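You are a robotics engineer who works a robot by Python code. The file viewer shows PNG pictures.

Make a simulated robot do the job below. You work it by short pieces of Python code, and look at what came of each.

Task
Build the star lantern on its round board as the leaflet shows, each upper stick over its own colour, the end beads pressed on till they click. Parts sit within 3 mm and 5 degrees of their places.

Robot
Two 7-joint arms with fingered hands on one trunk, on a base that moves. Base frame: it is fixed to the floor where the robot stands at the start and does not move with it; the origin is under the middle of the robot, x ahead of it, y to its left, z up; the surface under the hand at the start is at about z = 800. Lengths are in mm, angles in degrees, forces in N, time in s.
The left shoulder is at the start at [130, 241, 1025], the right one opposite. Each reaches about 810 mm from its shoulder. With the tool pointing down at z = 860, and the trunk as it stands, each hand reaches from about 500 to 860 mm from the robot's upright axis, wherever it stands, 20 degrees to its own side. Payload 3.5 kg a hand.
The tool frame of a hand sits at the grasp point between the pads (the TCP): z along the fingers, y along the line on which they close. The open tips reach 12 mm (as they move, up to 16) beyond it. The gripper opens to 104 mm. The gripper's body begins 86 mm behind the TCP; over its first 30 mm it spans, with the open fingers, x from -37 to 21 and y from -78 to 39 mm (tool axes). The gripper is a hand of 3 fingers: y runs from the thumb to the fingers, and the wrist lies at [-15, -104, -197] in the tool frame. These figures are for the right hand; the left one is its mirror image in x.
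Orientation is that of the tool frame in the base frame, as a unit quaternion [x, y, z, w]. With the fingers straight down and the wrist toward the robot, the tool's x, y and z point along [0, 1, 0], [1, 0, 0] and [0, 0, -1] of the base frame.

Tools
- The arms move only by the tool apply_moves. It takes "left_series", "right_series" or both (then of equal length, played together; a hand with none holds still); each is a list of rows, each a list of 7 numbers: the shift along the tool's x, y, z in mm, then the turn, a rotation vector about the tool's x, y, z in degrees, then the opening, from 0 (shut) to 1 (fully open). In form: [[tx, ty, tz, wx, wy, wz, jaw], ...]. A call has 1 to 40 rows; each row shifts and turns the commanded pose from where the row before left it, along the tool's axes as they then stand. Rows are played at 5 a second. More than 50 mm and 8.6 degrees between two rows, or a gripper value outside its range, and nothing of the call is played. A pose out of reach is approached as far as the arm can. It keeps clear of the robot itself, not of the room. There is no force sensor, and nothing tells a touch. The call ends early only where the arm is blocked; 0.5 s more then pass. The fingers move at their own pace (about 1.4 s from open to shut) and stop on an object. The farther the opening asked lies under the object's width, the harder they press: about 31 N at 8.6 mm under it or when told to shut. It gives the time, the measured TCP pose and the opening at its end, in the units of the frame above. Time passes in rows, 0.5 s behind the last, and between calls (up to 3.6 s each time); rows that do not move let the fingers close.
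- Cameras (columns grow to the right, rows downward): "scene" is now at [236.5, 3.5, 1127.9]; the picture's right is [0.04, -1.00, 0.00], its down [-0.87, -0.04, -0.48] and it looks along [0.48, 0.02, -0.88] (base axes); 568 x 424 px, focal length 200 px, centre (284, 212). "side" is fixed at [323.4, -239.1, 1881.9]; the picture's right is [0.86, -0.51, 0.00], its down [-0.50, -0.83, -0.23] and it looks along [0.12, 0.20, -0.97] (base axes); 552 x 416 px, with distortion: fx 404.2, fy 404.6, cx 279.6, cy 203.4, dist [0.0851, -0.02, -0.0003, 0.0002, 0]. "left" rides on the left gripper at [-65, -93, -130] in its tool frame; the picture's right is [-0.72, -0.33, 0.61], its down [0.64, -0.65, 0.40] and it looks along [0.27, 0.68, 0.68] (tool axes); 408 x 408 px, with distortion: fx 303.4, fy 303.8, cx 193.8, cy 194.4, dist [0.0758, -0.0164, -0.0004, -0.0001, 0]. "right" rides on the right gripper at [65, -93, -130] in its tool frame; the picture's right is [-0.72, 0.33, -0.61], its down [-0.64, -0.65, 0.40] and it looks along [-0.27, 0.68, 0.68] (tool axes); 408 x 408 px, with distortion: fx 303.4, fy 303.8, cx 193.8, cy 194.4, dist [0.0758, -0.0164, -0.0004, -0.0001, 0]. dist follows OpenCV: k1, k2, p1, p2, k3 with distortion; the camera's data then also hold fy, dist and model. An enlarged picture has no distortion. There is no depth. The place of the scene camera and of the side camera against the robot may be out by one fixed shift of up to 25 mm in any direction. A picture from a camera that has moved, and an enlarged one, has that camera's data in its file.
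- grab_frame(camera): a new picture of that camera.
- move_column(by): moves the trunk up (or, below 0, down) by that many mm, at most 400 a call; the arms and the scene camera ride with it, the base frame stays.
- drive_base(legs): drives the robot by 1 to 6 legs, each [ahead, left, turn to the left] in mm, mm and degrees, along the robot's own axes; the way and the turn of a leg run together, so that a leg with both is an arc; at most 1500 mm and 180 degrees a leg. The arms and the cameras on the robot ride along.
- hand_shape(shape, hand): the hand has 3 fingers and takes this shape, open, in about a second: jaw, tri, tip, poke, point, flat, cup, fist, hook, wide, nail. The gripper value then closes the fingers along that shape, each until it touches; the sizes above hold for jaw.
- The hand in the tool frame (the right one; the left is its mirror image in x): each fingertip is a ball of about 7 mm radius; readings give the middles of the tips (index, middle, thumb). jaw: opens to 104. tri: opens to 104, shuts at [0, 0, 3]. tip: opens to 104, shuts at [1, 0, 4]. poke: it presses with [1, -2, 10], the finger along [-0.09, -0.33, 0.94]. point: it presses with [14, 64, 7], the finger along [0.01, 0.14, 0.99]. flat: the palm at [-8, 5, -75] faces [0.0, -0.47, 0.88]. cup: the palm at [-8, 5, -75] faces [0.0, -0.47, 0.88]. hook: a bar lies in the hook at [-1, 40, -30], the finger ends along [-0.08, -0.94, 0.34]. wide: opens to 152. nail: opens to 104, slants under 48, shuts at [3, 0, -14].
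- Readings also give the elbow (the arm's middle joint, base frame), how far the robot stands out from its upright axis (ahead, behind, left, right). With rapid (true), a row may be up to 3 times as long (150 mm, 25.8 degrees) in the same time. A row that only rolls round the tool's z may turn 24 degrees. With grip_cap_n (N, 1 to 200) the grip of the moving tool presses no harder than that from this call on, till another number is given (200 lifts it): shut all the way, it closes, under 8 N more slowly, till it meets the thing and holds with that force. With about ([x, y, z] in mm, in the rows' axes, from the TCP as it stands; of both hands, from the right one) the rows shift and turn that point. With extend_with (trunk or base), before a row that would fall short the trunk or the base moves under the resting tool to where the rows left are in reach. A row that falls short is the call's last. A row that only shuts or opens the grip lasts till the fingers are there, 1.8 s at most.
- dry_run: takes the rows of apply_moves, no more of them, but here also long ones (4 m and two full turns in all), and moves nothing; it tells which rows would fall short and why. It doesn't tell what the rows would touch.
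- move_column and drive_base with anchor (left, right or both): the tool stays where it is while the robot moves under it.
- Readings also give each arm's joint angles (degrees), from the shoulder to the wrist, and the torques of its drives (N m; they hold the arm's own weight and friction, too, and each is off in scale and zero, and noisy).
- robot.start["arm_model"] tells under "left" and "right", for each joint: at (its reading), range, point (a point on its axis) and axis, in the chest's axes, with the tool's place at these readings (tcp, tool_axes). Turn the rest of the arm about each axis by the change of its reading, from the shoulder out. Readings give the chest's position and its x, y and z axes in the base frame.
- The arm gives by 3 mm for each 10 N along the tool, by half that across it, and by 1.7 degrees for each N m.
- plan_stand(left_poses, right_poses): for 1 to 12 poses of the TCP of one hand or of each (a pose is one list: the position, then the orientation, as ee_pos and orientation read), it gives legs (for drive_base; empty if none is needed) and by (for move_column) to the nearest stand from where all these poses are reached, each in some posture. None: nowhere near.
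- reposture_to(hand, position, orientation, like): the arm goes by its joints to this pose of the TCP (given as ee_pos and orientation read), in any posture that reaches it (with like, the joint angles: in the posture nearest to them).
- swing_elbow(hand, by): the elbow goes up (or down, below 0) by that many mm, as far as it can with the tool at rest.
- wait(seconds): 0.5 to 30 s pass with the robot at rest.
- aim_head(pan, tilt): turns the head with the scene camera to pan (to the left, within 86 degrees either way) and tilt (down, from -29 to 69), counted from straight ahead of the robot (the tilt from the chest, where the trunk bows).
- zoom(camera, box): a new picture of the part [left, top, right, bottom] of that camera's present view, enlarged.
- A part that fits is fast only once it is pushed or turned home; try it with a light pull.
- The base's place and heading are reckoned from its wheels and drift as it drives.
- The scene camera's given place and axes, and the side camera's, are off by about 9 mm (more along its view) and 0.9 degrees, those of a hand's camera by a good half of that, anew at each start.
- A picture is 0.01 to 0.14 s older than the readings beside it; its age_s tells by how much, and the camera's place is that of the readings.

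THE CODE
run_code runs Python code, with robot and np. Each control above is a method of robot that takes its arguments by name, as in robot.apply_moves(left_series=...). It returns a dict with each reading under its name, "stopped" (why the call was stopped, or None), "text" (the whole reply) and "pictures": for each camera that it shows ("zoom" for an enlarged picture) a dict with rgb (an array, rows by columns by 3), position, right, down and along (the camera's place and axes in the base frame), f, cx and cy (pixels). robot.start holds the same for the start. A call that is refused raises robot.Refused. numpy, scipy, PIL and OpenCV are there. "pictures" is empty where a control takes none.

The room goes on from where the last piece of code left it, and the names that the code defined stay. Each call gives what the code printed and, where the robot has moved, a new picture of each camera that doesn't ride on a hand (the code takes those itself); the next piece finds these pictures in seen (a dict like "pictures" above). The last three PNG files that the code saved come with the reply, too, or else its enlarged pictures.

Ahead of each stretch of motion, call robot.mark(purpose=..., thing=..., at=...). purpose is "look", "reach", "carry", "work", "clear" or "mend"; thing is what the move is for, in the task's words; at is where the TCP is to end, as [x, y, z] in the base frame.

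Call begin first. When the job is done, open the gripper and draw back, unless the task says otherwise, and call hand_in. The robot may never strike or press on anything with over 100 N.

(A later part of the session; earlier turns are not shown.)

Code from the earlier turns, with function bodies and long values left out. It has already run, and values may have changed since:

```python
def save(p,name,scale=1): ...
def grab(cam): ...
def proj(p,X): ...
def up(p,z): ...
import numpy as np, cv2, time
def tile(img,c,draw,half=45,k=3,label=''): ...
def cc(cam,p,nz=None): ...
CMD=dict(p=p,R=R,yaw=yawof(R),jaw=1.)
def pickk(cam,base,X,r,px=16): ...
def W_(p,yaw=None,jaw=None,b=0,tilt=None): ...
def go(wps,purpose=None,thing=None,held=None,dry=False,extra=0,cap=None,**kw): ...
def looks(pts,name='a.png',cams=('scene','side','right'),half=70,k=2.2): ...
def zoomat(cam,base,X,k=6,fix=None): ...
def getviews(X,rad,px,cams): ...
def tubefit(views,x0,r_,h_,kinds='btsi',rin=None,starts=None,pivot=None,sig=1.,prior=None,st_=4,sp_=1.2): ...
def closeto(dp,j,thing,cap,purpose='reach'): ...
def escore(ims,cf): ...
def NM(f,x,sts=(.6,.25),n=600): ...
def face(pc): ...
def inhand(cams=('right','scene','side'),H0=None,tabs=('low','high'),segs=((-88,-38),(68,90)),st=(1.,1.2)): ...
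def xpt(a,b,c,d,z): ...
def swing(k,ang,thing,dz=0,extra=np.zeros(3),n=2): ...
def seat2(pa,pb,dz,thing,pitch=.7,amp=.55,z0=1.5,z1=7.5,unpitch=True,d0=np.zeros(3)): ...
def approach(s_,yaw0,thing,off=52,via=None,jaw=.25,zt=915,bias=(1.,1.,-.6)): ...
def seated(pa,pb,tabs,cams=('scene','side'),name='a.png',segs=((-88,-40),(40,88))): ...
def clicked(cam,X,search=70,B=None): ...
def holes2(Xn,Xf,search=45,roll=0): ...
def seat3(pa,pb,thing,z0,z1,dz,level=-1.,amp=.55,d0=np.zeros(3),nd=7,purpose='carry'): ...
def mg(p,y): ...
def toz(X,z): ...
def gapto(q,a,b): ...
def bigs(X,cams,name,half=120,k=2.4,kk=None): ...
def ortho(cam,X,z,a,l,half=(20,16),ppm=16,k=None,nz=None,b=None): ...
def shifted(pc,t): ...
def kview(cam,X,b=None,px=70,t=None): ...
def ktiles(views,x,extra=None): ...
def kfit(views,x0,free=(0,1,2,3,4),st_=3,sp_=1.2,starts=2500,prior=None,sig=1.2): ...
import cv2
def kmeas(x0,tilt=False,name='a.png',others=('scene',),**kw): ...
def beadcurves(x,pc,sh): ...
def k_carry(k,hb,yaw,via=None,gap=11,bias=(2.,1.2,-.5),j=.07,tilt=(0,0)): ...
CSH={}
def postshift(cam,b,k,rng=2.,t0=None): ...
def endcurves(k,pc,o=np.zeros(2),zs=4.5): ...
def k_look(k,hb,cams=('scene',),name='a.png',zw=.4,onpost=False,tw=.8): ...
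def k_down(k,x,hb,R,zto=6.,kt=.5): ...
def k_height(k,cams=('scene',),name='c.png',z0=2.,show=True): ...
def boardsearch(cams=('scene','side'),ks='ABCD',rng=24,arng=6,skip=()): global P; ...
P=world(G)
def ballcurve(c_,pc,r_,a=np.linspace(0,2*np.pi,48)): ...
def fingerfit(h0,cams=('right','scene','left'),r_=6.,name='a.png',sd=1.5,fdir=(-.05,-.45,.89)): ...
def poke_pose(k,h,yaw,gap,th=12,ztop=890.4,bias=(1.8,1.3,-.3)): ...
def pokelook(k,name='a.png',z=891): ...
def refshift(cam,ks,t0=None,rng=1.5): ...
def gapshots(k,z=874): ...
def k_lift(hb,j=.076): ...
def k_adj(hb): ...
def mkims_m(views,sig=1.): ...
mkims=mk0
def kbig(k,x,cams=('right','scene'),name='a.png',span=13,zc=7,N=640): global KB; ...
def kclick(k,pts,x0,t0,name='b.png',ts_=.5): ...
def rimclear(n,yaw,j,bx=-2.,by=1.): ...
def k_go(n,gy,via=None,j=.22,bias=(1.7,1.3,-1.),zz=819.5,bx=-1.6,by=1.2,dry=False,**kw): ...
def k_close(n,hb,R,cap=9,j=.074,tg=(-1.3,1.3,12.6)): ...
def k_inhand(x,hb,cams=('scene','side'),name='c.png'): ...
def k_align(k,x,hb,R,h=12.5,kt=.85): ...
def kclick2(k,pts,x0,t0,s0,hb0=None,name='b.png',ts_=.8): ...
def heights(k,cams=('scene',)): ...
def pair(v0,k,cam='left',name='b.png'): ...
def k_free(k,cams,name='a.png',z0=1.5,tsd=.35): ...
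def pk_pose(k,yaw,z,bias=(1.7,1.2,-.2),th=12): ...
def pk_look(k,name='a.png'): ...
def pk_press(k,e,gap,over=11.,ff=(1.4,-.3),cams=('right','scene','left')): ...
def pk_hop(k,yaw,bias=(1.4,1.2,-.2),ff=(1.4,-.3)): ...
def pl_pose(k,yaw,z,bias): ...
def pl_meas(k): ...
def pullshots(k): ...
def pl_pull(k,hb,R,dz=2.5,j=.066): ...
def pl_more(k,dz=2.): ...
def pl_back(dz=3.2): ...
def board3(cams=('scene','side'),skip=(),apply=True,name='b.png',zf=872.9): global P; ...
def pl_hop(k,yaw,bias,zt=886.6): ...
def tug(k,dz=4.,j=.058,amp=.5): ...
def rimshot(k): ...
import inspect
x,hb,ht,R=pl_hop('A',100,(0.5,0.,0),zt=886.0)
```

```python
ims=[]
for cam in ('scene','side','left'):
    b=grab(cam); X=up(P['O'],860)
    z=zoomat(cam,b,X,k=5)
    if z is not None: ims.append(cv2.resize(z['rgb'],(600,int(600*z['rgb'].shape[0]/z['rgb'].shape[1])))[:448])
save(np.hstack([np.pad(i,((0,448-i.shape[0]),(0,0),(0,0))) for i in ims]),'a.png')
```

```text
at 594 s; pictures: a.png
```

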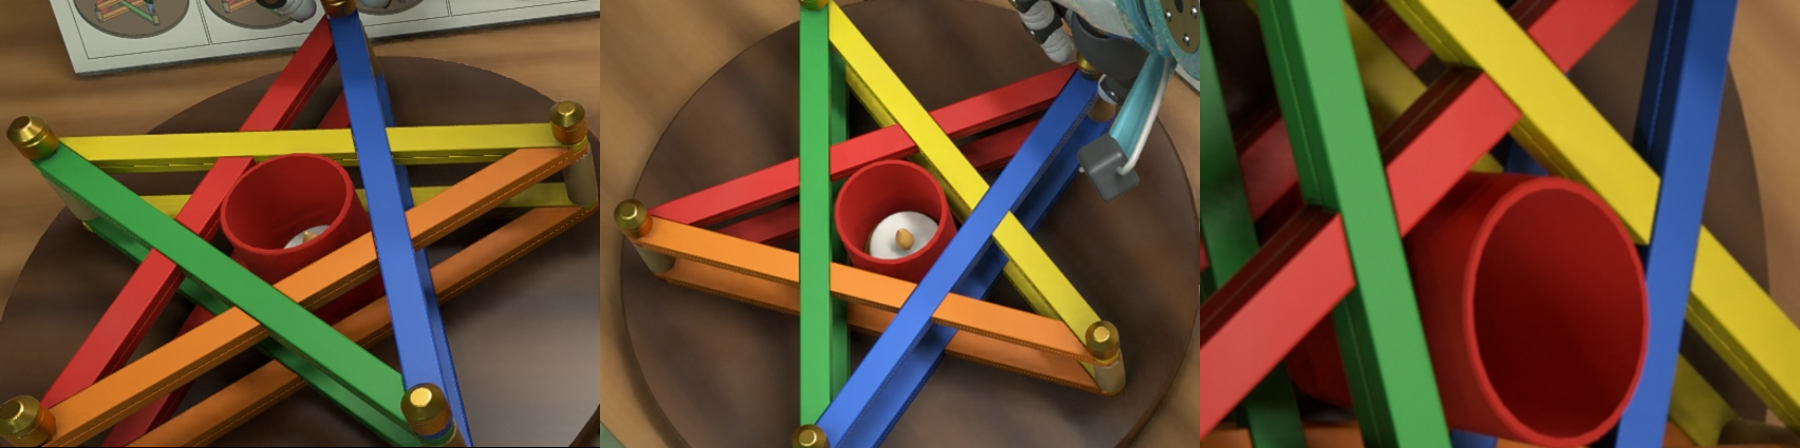

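```python
O=P['O'].copy()
VV={}
for cam in ('scene','side','left'):
    b=grab(cam); f=(lambda c,p:cc(c,p)) if cam!='left' else (lambda c,p:shifted(cc(c,p),CSH['left']))
    X=up(O,868)
    z=zoomat(cam,b,X,k=min(pickk(cam,b,X,40,150),7),fix=f)
    VV[cam]=(z,f(cam,z))
aa=np.linspace(0,2*np.pi,90)
def circ3(c,r,a=aa): return np.c_[c[0]+r*np.cos(a),c[1]+r*np.sin(a),c[2]+0*a]
ts=[]
def rimf(x,cams,ims): return -sum(escore(ims[c],lambda pc:[proj(pc,circ3(x,x[3])),proj(pc,circ3(x,x[4]))]) for c in cams)
IM={c:mkims([VV[c]],1.1) for c in VV}
rs=np.random.RandomState(0)
f=lambda x:rimf(x,list(VV),IM)
g=sorted([np.r_[O[:2],876.7,27.3,25.3]+rs.randn(5)*[1.5,1.5,.5,.2,.4] for i in range(800)],key=f);xs=min((NM(f,a,(.4,.15),500) for a in g[:4]),key=f)
np.set_printoptions(precision=2)
print('joint',xs,'off',xs[:2]-O[:2])
for c in VV:
    f1=lambda d:rimf(xs+np.r_[d,0,0,0],[c],IM); d=NM(f1,np.zeros(2),(.4,.15),200); print(c,'off',xs[:2]+d-O[:2])
    z,pc=VV[c];q=np.vstack([proj(pc,circ3(xs,xs[3])),proj(pc,circ3(xs,xs[4]))]);hf=int(np.ptp(q,axis=0).max()*.7)
    ts.append(cv2.resize(tile(z['rgb'],(q.max(0)+q.min(0))/2,[(q,(0,255,255))],half=hf,k=270/hf),(540,540)))
save(np.hstack(ts),'a.png')
```

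```text
joint [387.54 222.97 877.85  27.4   24.97] off [-0.88 -1.29]
scene off [-1.03 -1.34]
side off [-0.8  -1.27]
left off [-0.85 -1.31]
at 594 s; pictures: a.png
```

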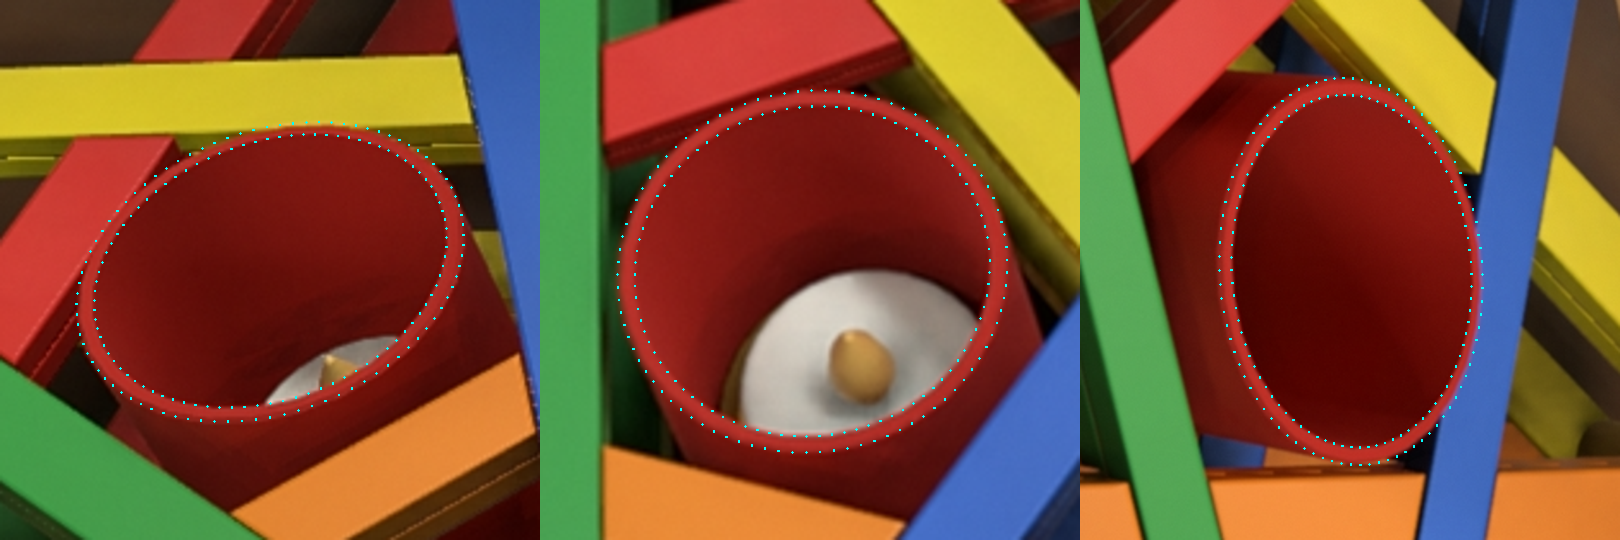

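```python
def arcs(x,c):
    a={'side':np.linspace(np.radians(-5),np.radians(150),50),'scene':np.linspace(np.radians(10),np.radians(90),30)}[c]
    return circ3(x,18.8,a)
f=lambda x:-sum(escore(IM[c],lambda pc:[proj(pc,arcs(x,c))]) for c in ('side','scene'))
g=sorted([np.r_[O[:2],834]+rs.randn(3)*[1.5,1.5,2] for i in range(1500)],key=f);xc=min((NM(f,a,(.4,.15),400) for a in g[:4]),key=f)
print('candle top',xc,'off',xc[:2]-O[:2])
ts=[]
for c in ('side','scene'):
    z,pc=VV[c];q=proj(pc,circ3(xc,18.8));hf=int(np.ptp(q,axis=0).max()*.9)
    ts.append(cv2.resize(tile(z['rgb'],(q.max(0)+q.min(0))/2,[(q,(0,255,255)),(proj(pc,np.array([np.r_[O[:2],zz] for zz in np.arange(834,852,2.)])),(255,0,255))],half=hf,k=270/hf),(540,540)))
save(np.hstack(ts),'a.png')
b=grab('scene');z1=zoomat('scene',b,up(P['O']+[-40,0,0],850),k=3.6)
save(cv2.resize(z1['rgb'],None,fx=2,fy=2,interpolation=cv2.INTER_CUBIC),'b.png')
```

```text
candle top [388.83 223.34 833.01] off [ 0.41 -0.92]
at 594 s; pictures: a.png, b.png
```

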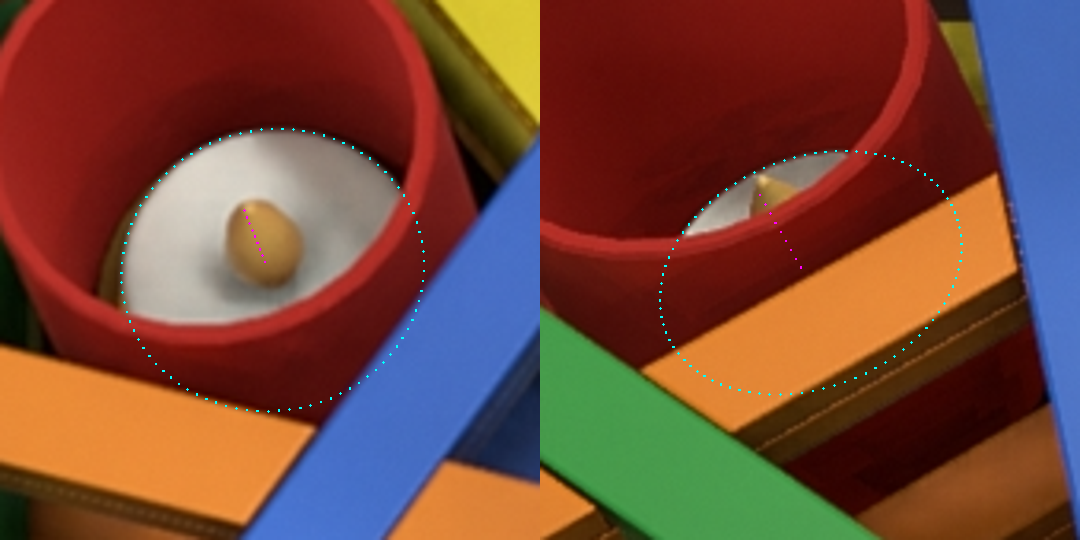

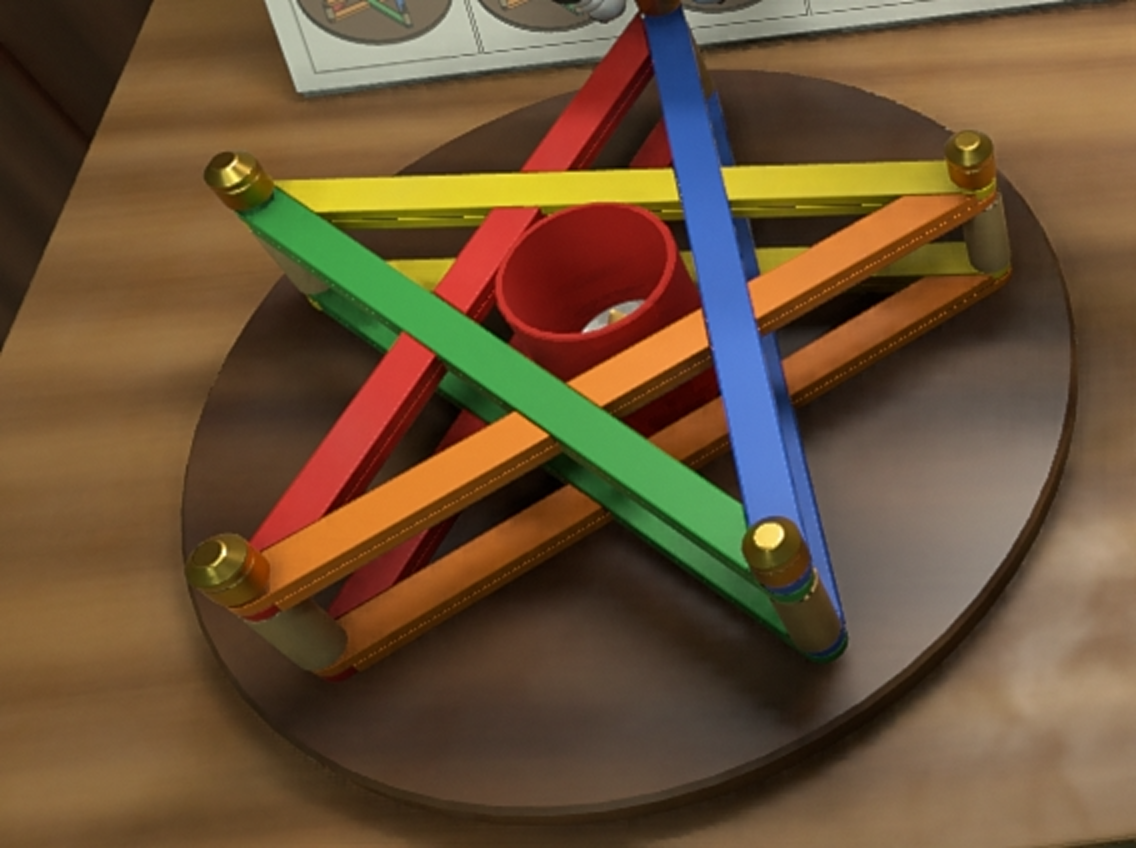

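```python
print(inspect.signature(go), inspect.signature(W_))
c=CMD['p'].copy()
go([W_(up(c,922),jaw=.21,b=10),W_([500,120,960],92,.4,b=50),W_([480,-130,1000],70,1.)],'clear','star lantern')
```

```text
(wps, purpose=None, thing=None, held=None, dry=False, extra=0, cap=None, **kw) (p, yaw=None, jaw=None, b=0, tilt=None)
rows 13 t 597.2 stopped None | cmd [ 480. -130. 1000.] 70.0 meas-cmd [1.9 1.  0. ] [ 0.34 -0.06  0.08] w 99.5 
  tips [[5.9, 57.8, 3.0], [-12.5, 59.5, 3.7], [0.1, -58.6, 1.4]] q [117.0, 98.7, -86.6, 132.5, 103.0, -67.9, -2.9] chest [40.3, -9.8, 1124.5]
at 597 s; pictures: scene, side
```

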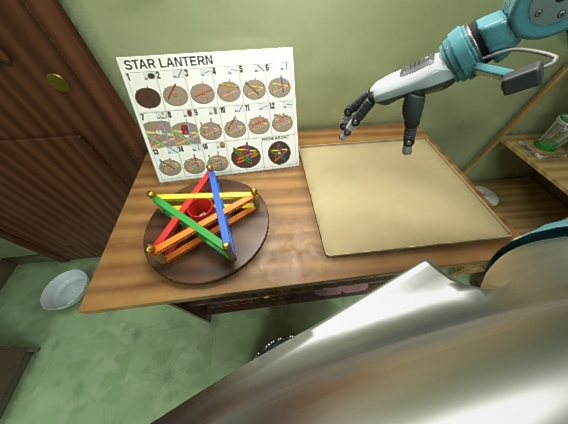

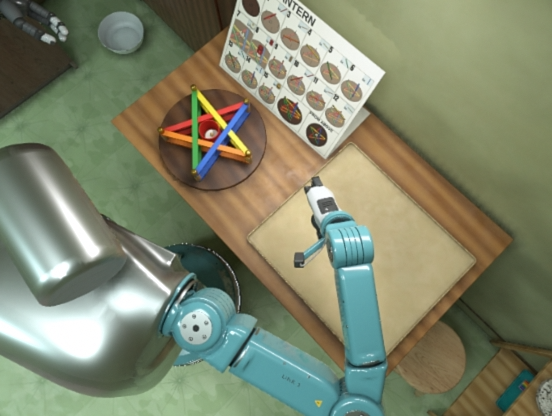

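```python
print(board3(name='b.png'))
def zz(cam,box):
    r=robot.zoom(camera=cam,box=box);return r['pictures']['zoom']['rgb']
a=zz('scene',[222,128,302,178]);b_=zz('side',[150,75,280,195]);c_=zz('scene',[135,160,275,290])
H=560
save(np.hstack([cv2.resize(i,(int(H*i.shape[1]/i.shape[0]),H),interpolation=cv2.INTER_CUBIC) for i in (a,b_)]),'a.png')
save(cv2.resize(c_,None,fx=1.8,fy=1.8,interpolation=cv2.INTER_CUBIC),'c.png')
```

```text
board3 [-0.01 -0.07] deg -0.0 bead foot 1.49
[-0.01 -0.07 -0.   -0.21]
at 597 s; pictures: b.png, a.png, c.png
```

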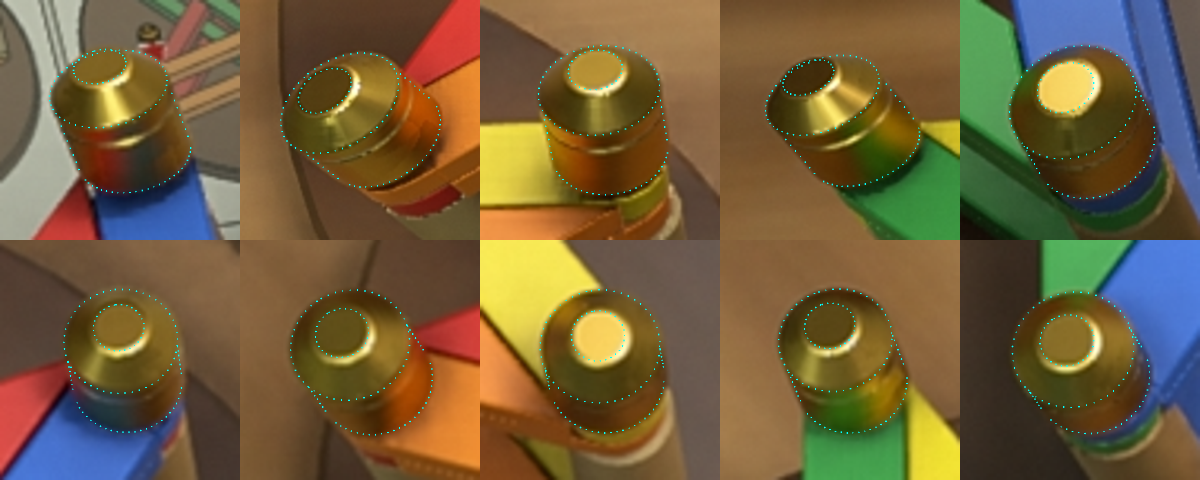

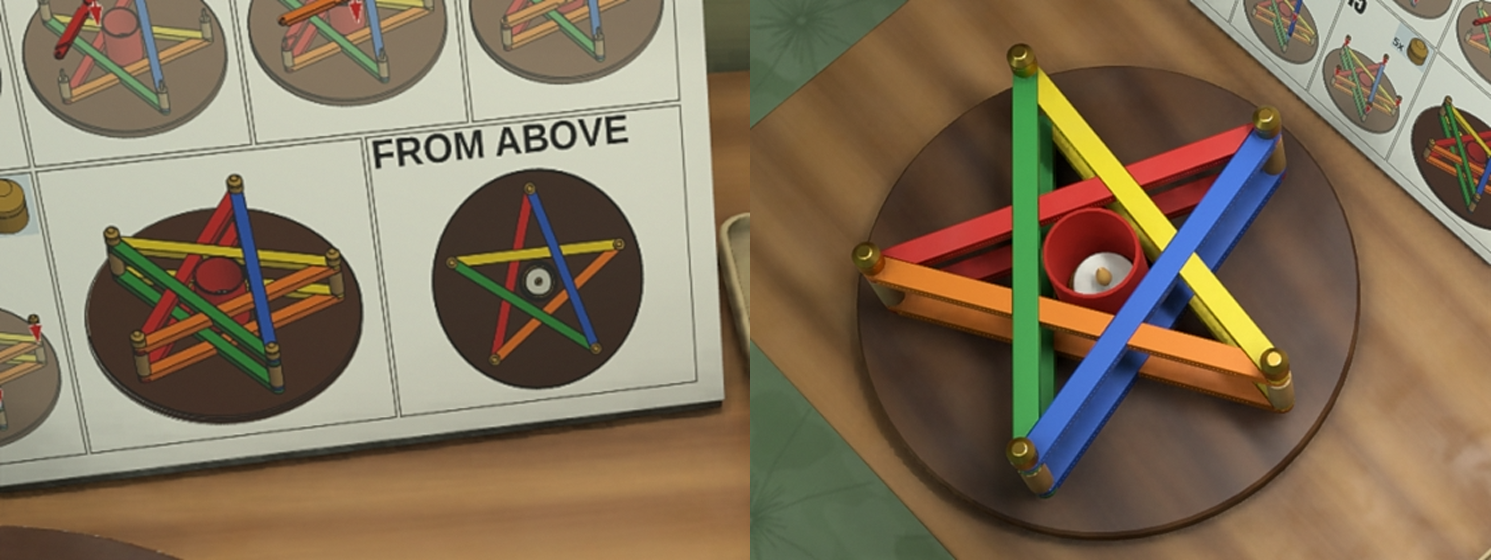

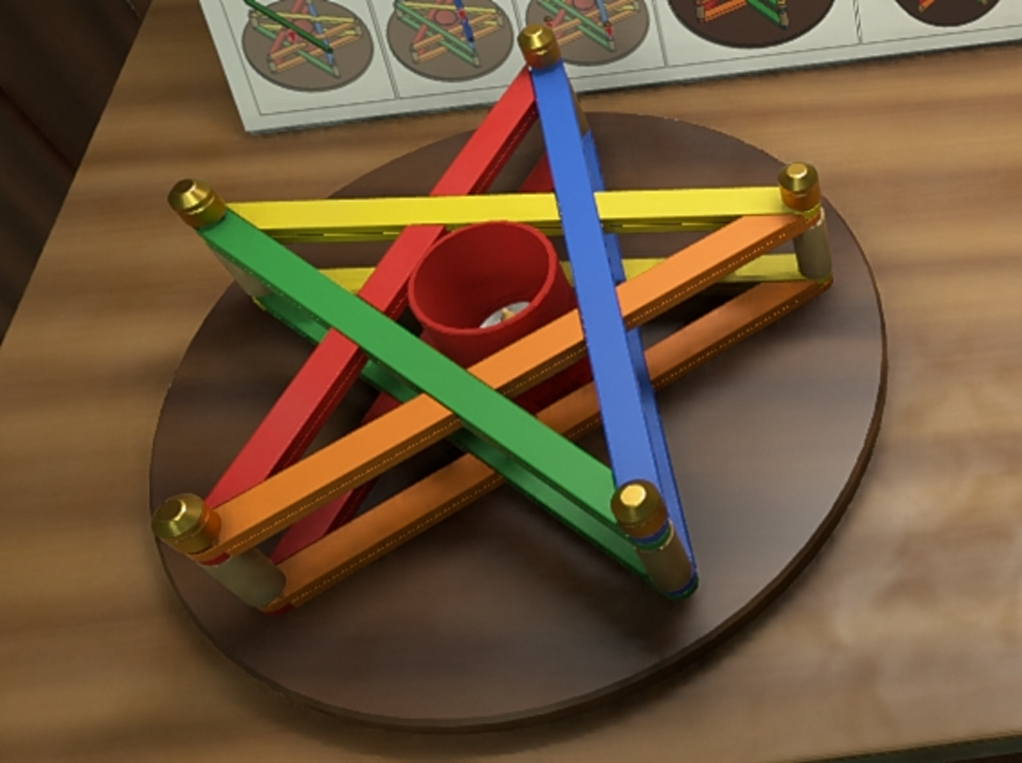

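```python
robot.mark(purpose='clear',thing='star lantern',at=[200,485,1078])
r=robot.apply_moves(left_series=[[0,0,0,0,0,0,1.]])
print(r['stopped']); print(r['text'][:900])
```

```text
None
time: 602.4
left_ee_pos: [200.3, 485.7, 1076.6]
left_orientation: [0.125, 0.823, -0.437, 0.341]
left_width: 96.2
left_shape: jaw
left_fingertips: [[-5.9, 59.5, 2.9], [10.8, 59.1, 4.8], [-0.2, -60.0, 1.0]]
left_joint angles: [64.2, 87.7, -34.6, 103.4, 122.3, -71.6, 72.0]
left_joint torques: [7.91, 5.48, 4.4, -0.14, 0.21, 0.7, -0.07]
left_elbow: [-197.8, 479.0, 1121.7]
right_ee_pos: [481.9, -128.9, 999.9]
right_orientation: [0.174, 0.985, 0.003, -0.001]
right_width: 99.2
right_shape: jaw
right_fingertips: [[5.9, 57.8, 3.0], [-12.5, 59.5, 3.7], [0.1, -60.4, 2.3]]
right_joint angles: [116.9, 98.6, -86.6, 132.4, 103.0, -67.9, -2.9]
right_joint torques: [3.96, -2.63, 5.46, -0.35, 0.03, 0.67, 0.02]
right_elbow: [332.7, -471.4, 1117.0]
left joints allow a turn about the tool's z of: [50.0, -80.0]
trunk travel left (down, up): [-222.0, 532.0]
robot x, y, heading: [-21.9, -47.7, 31.7]
stands out:
at 603 s; pictures: scene, side
```

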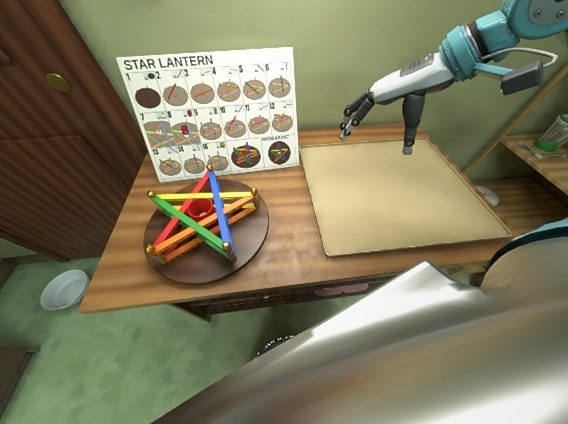

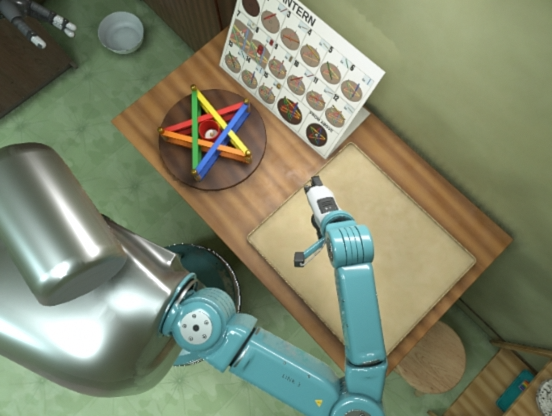

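Request:
hand_in()

```text
Handed in.
```

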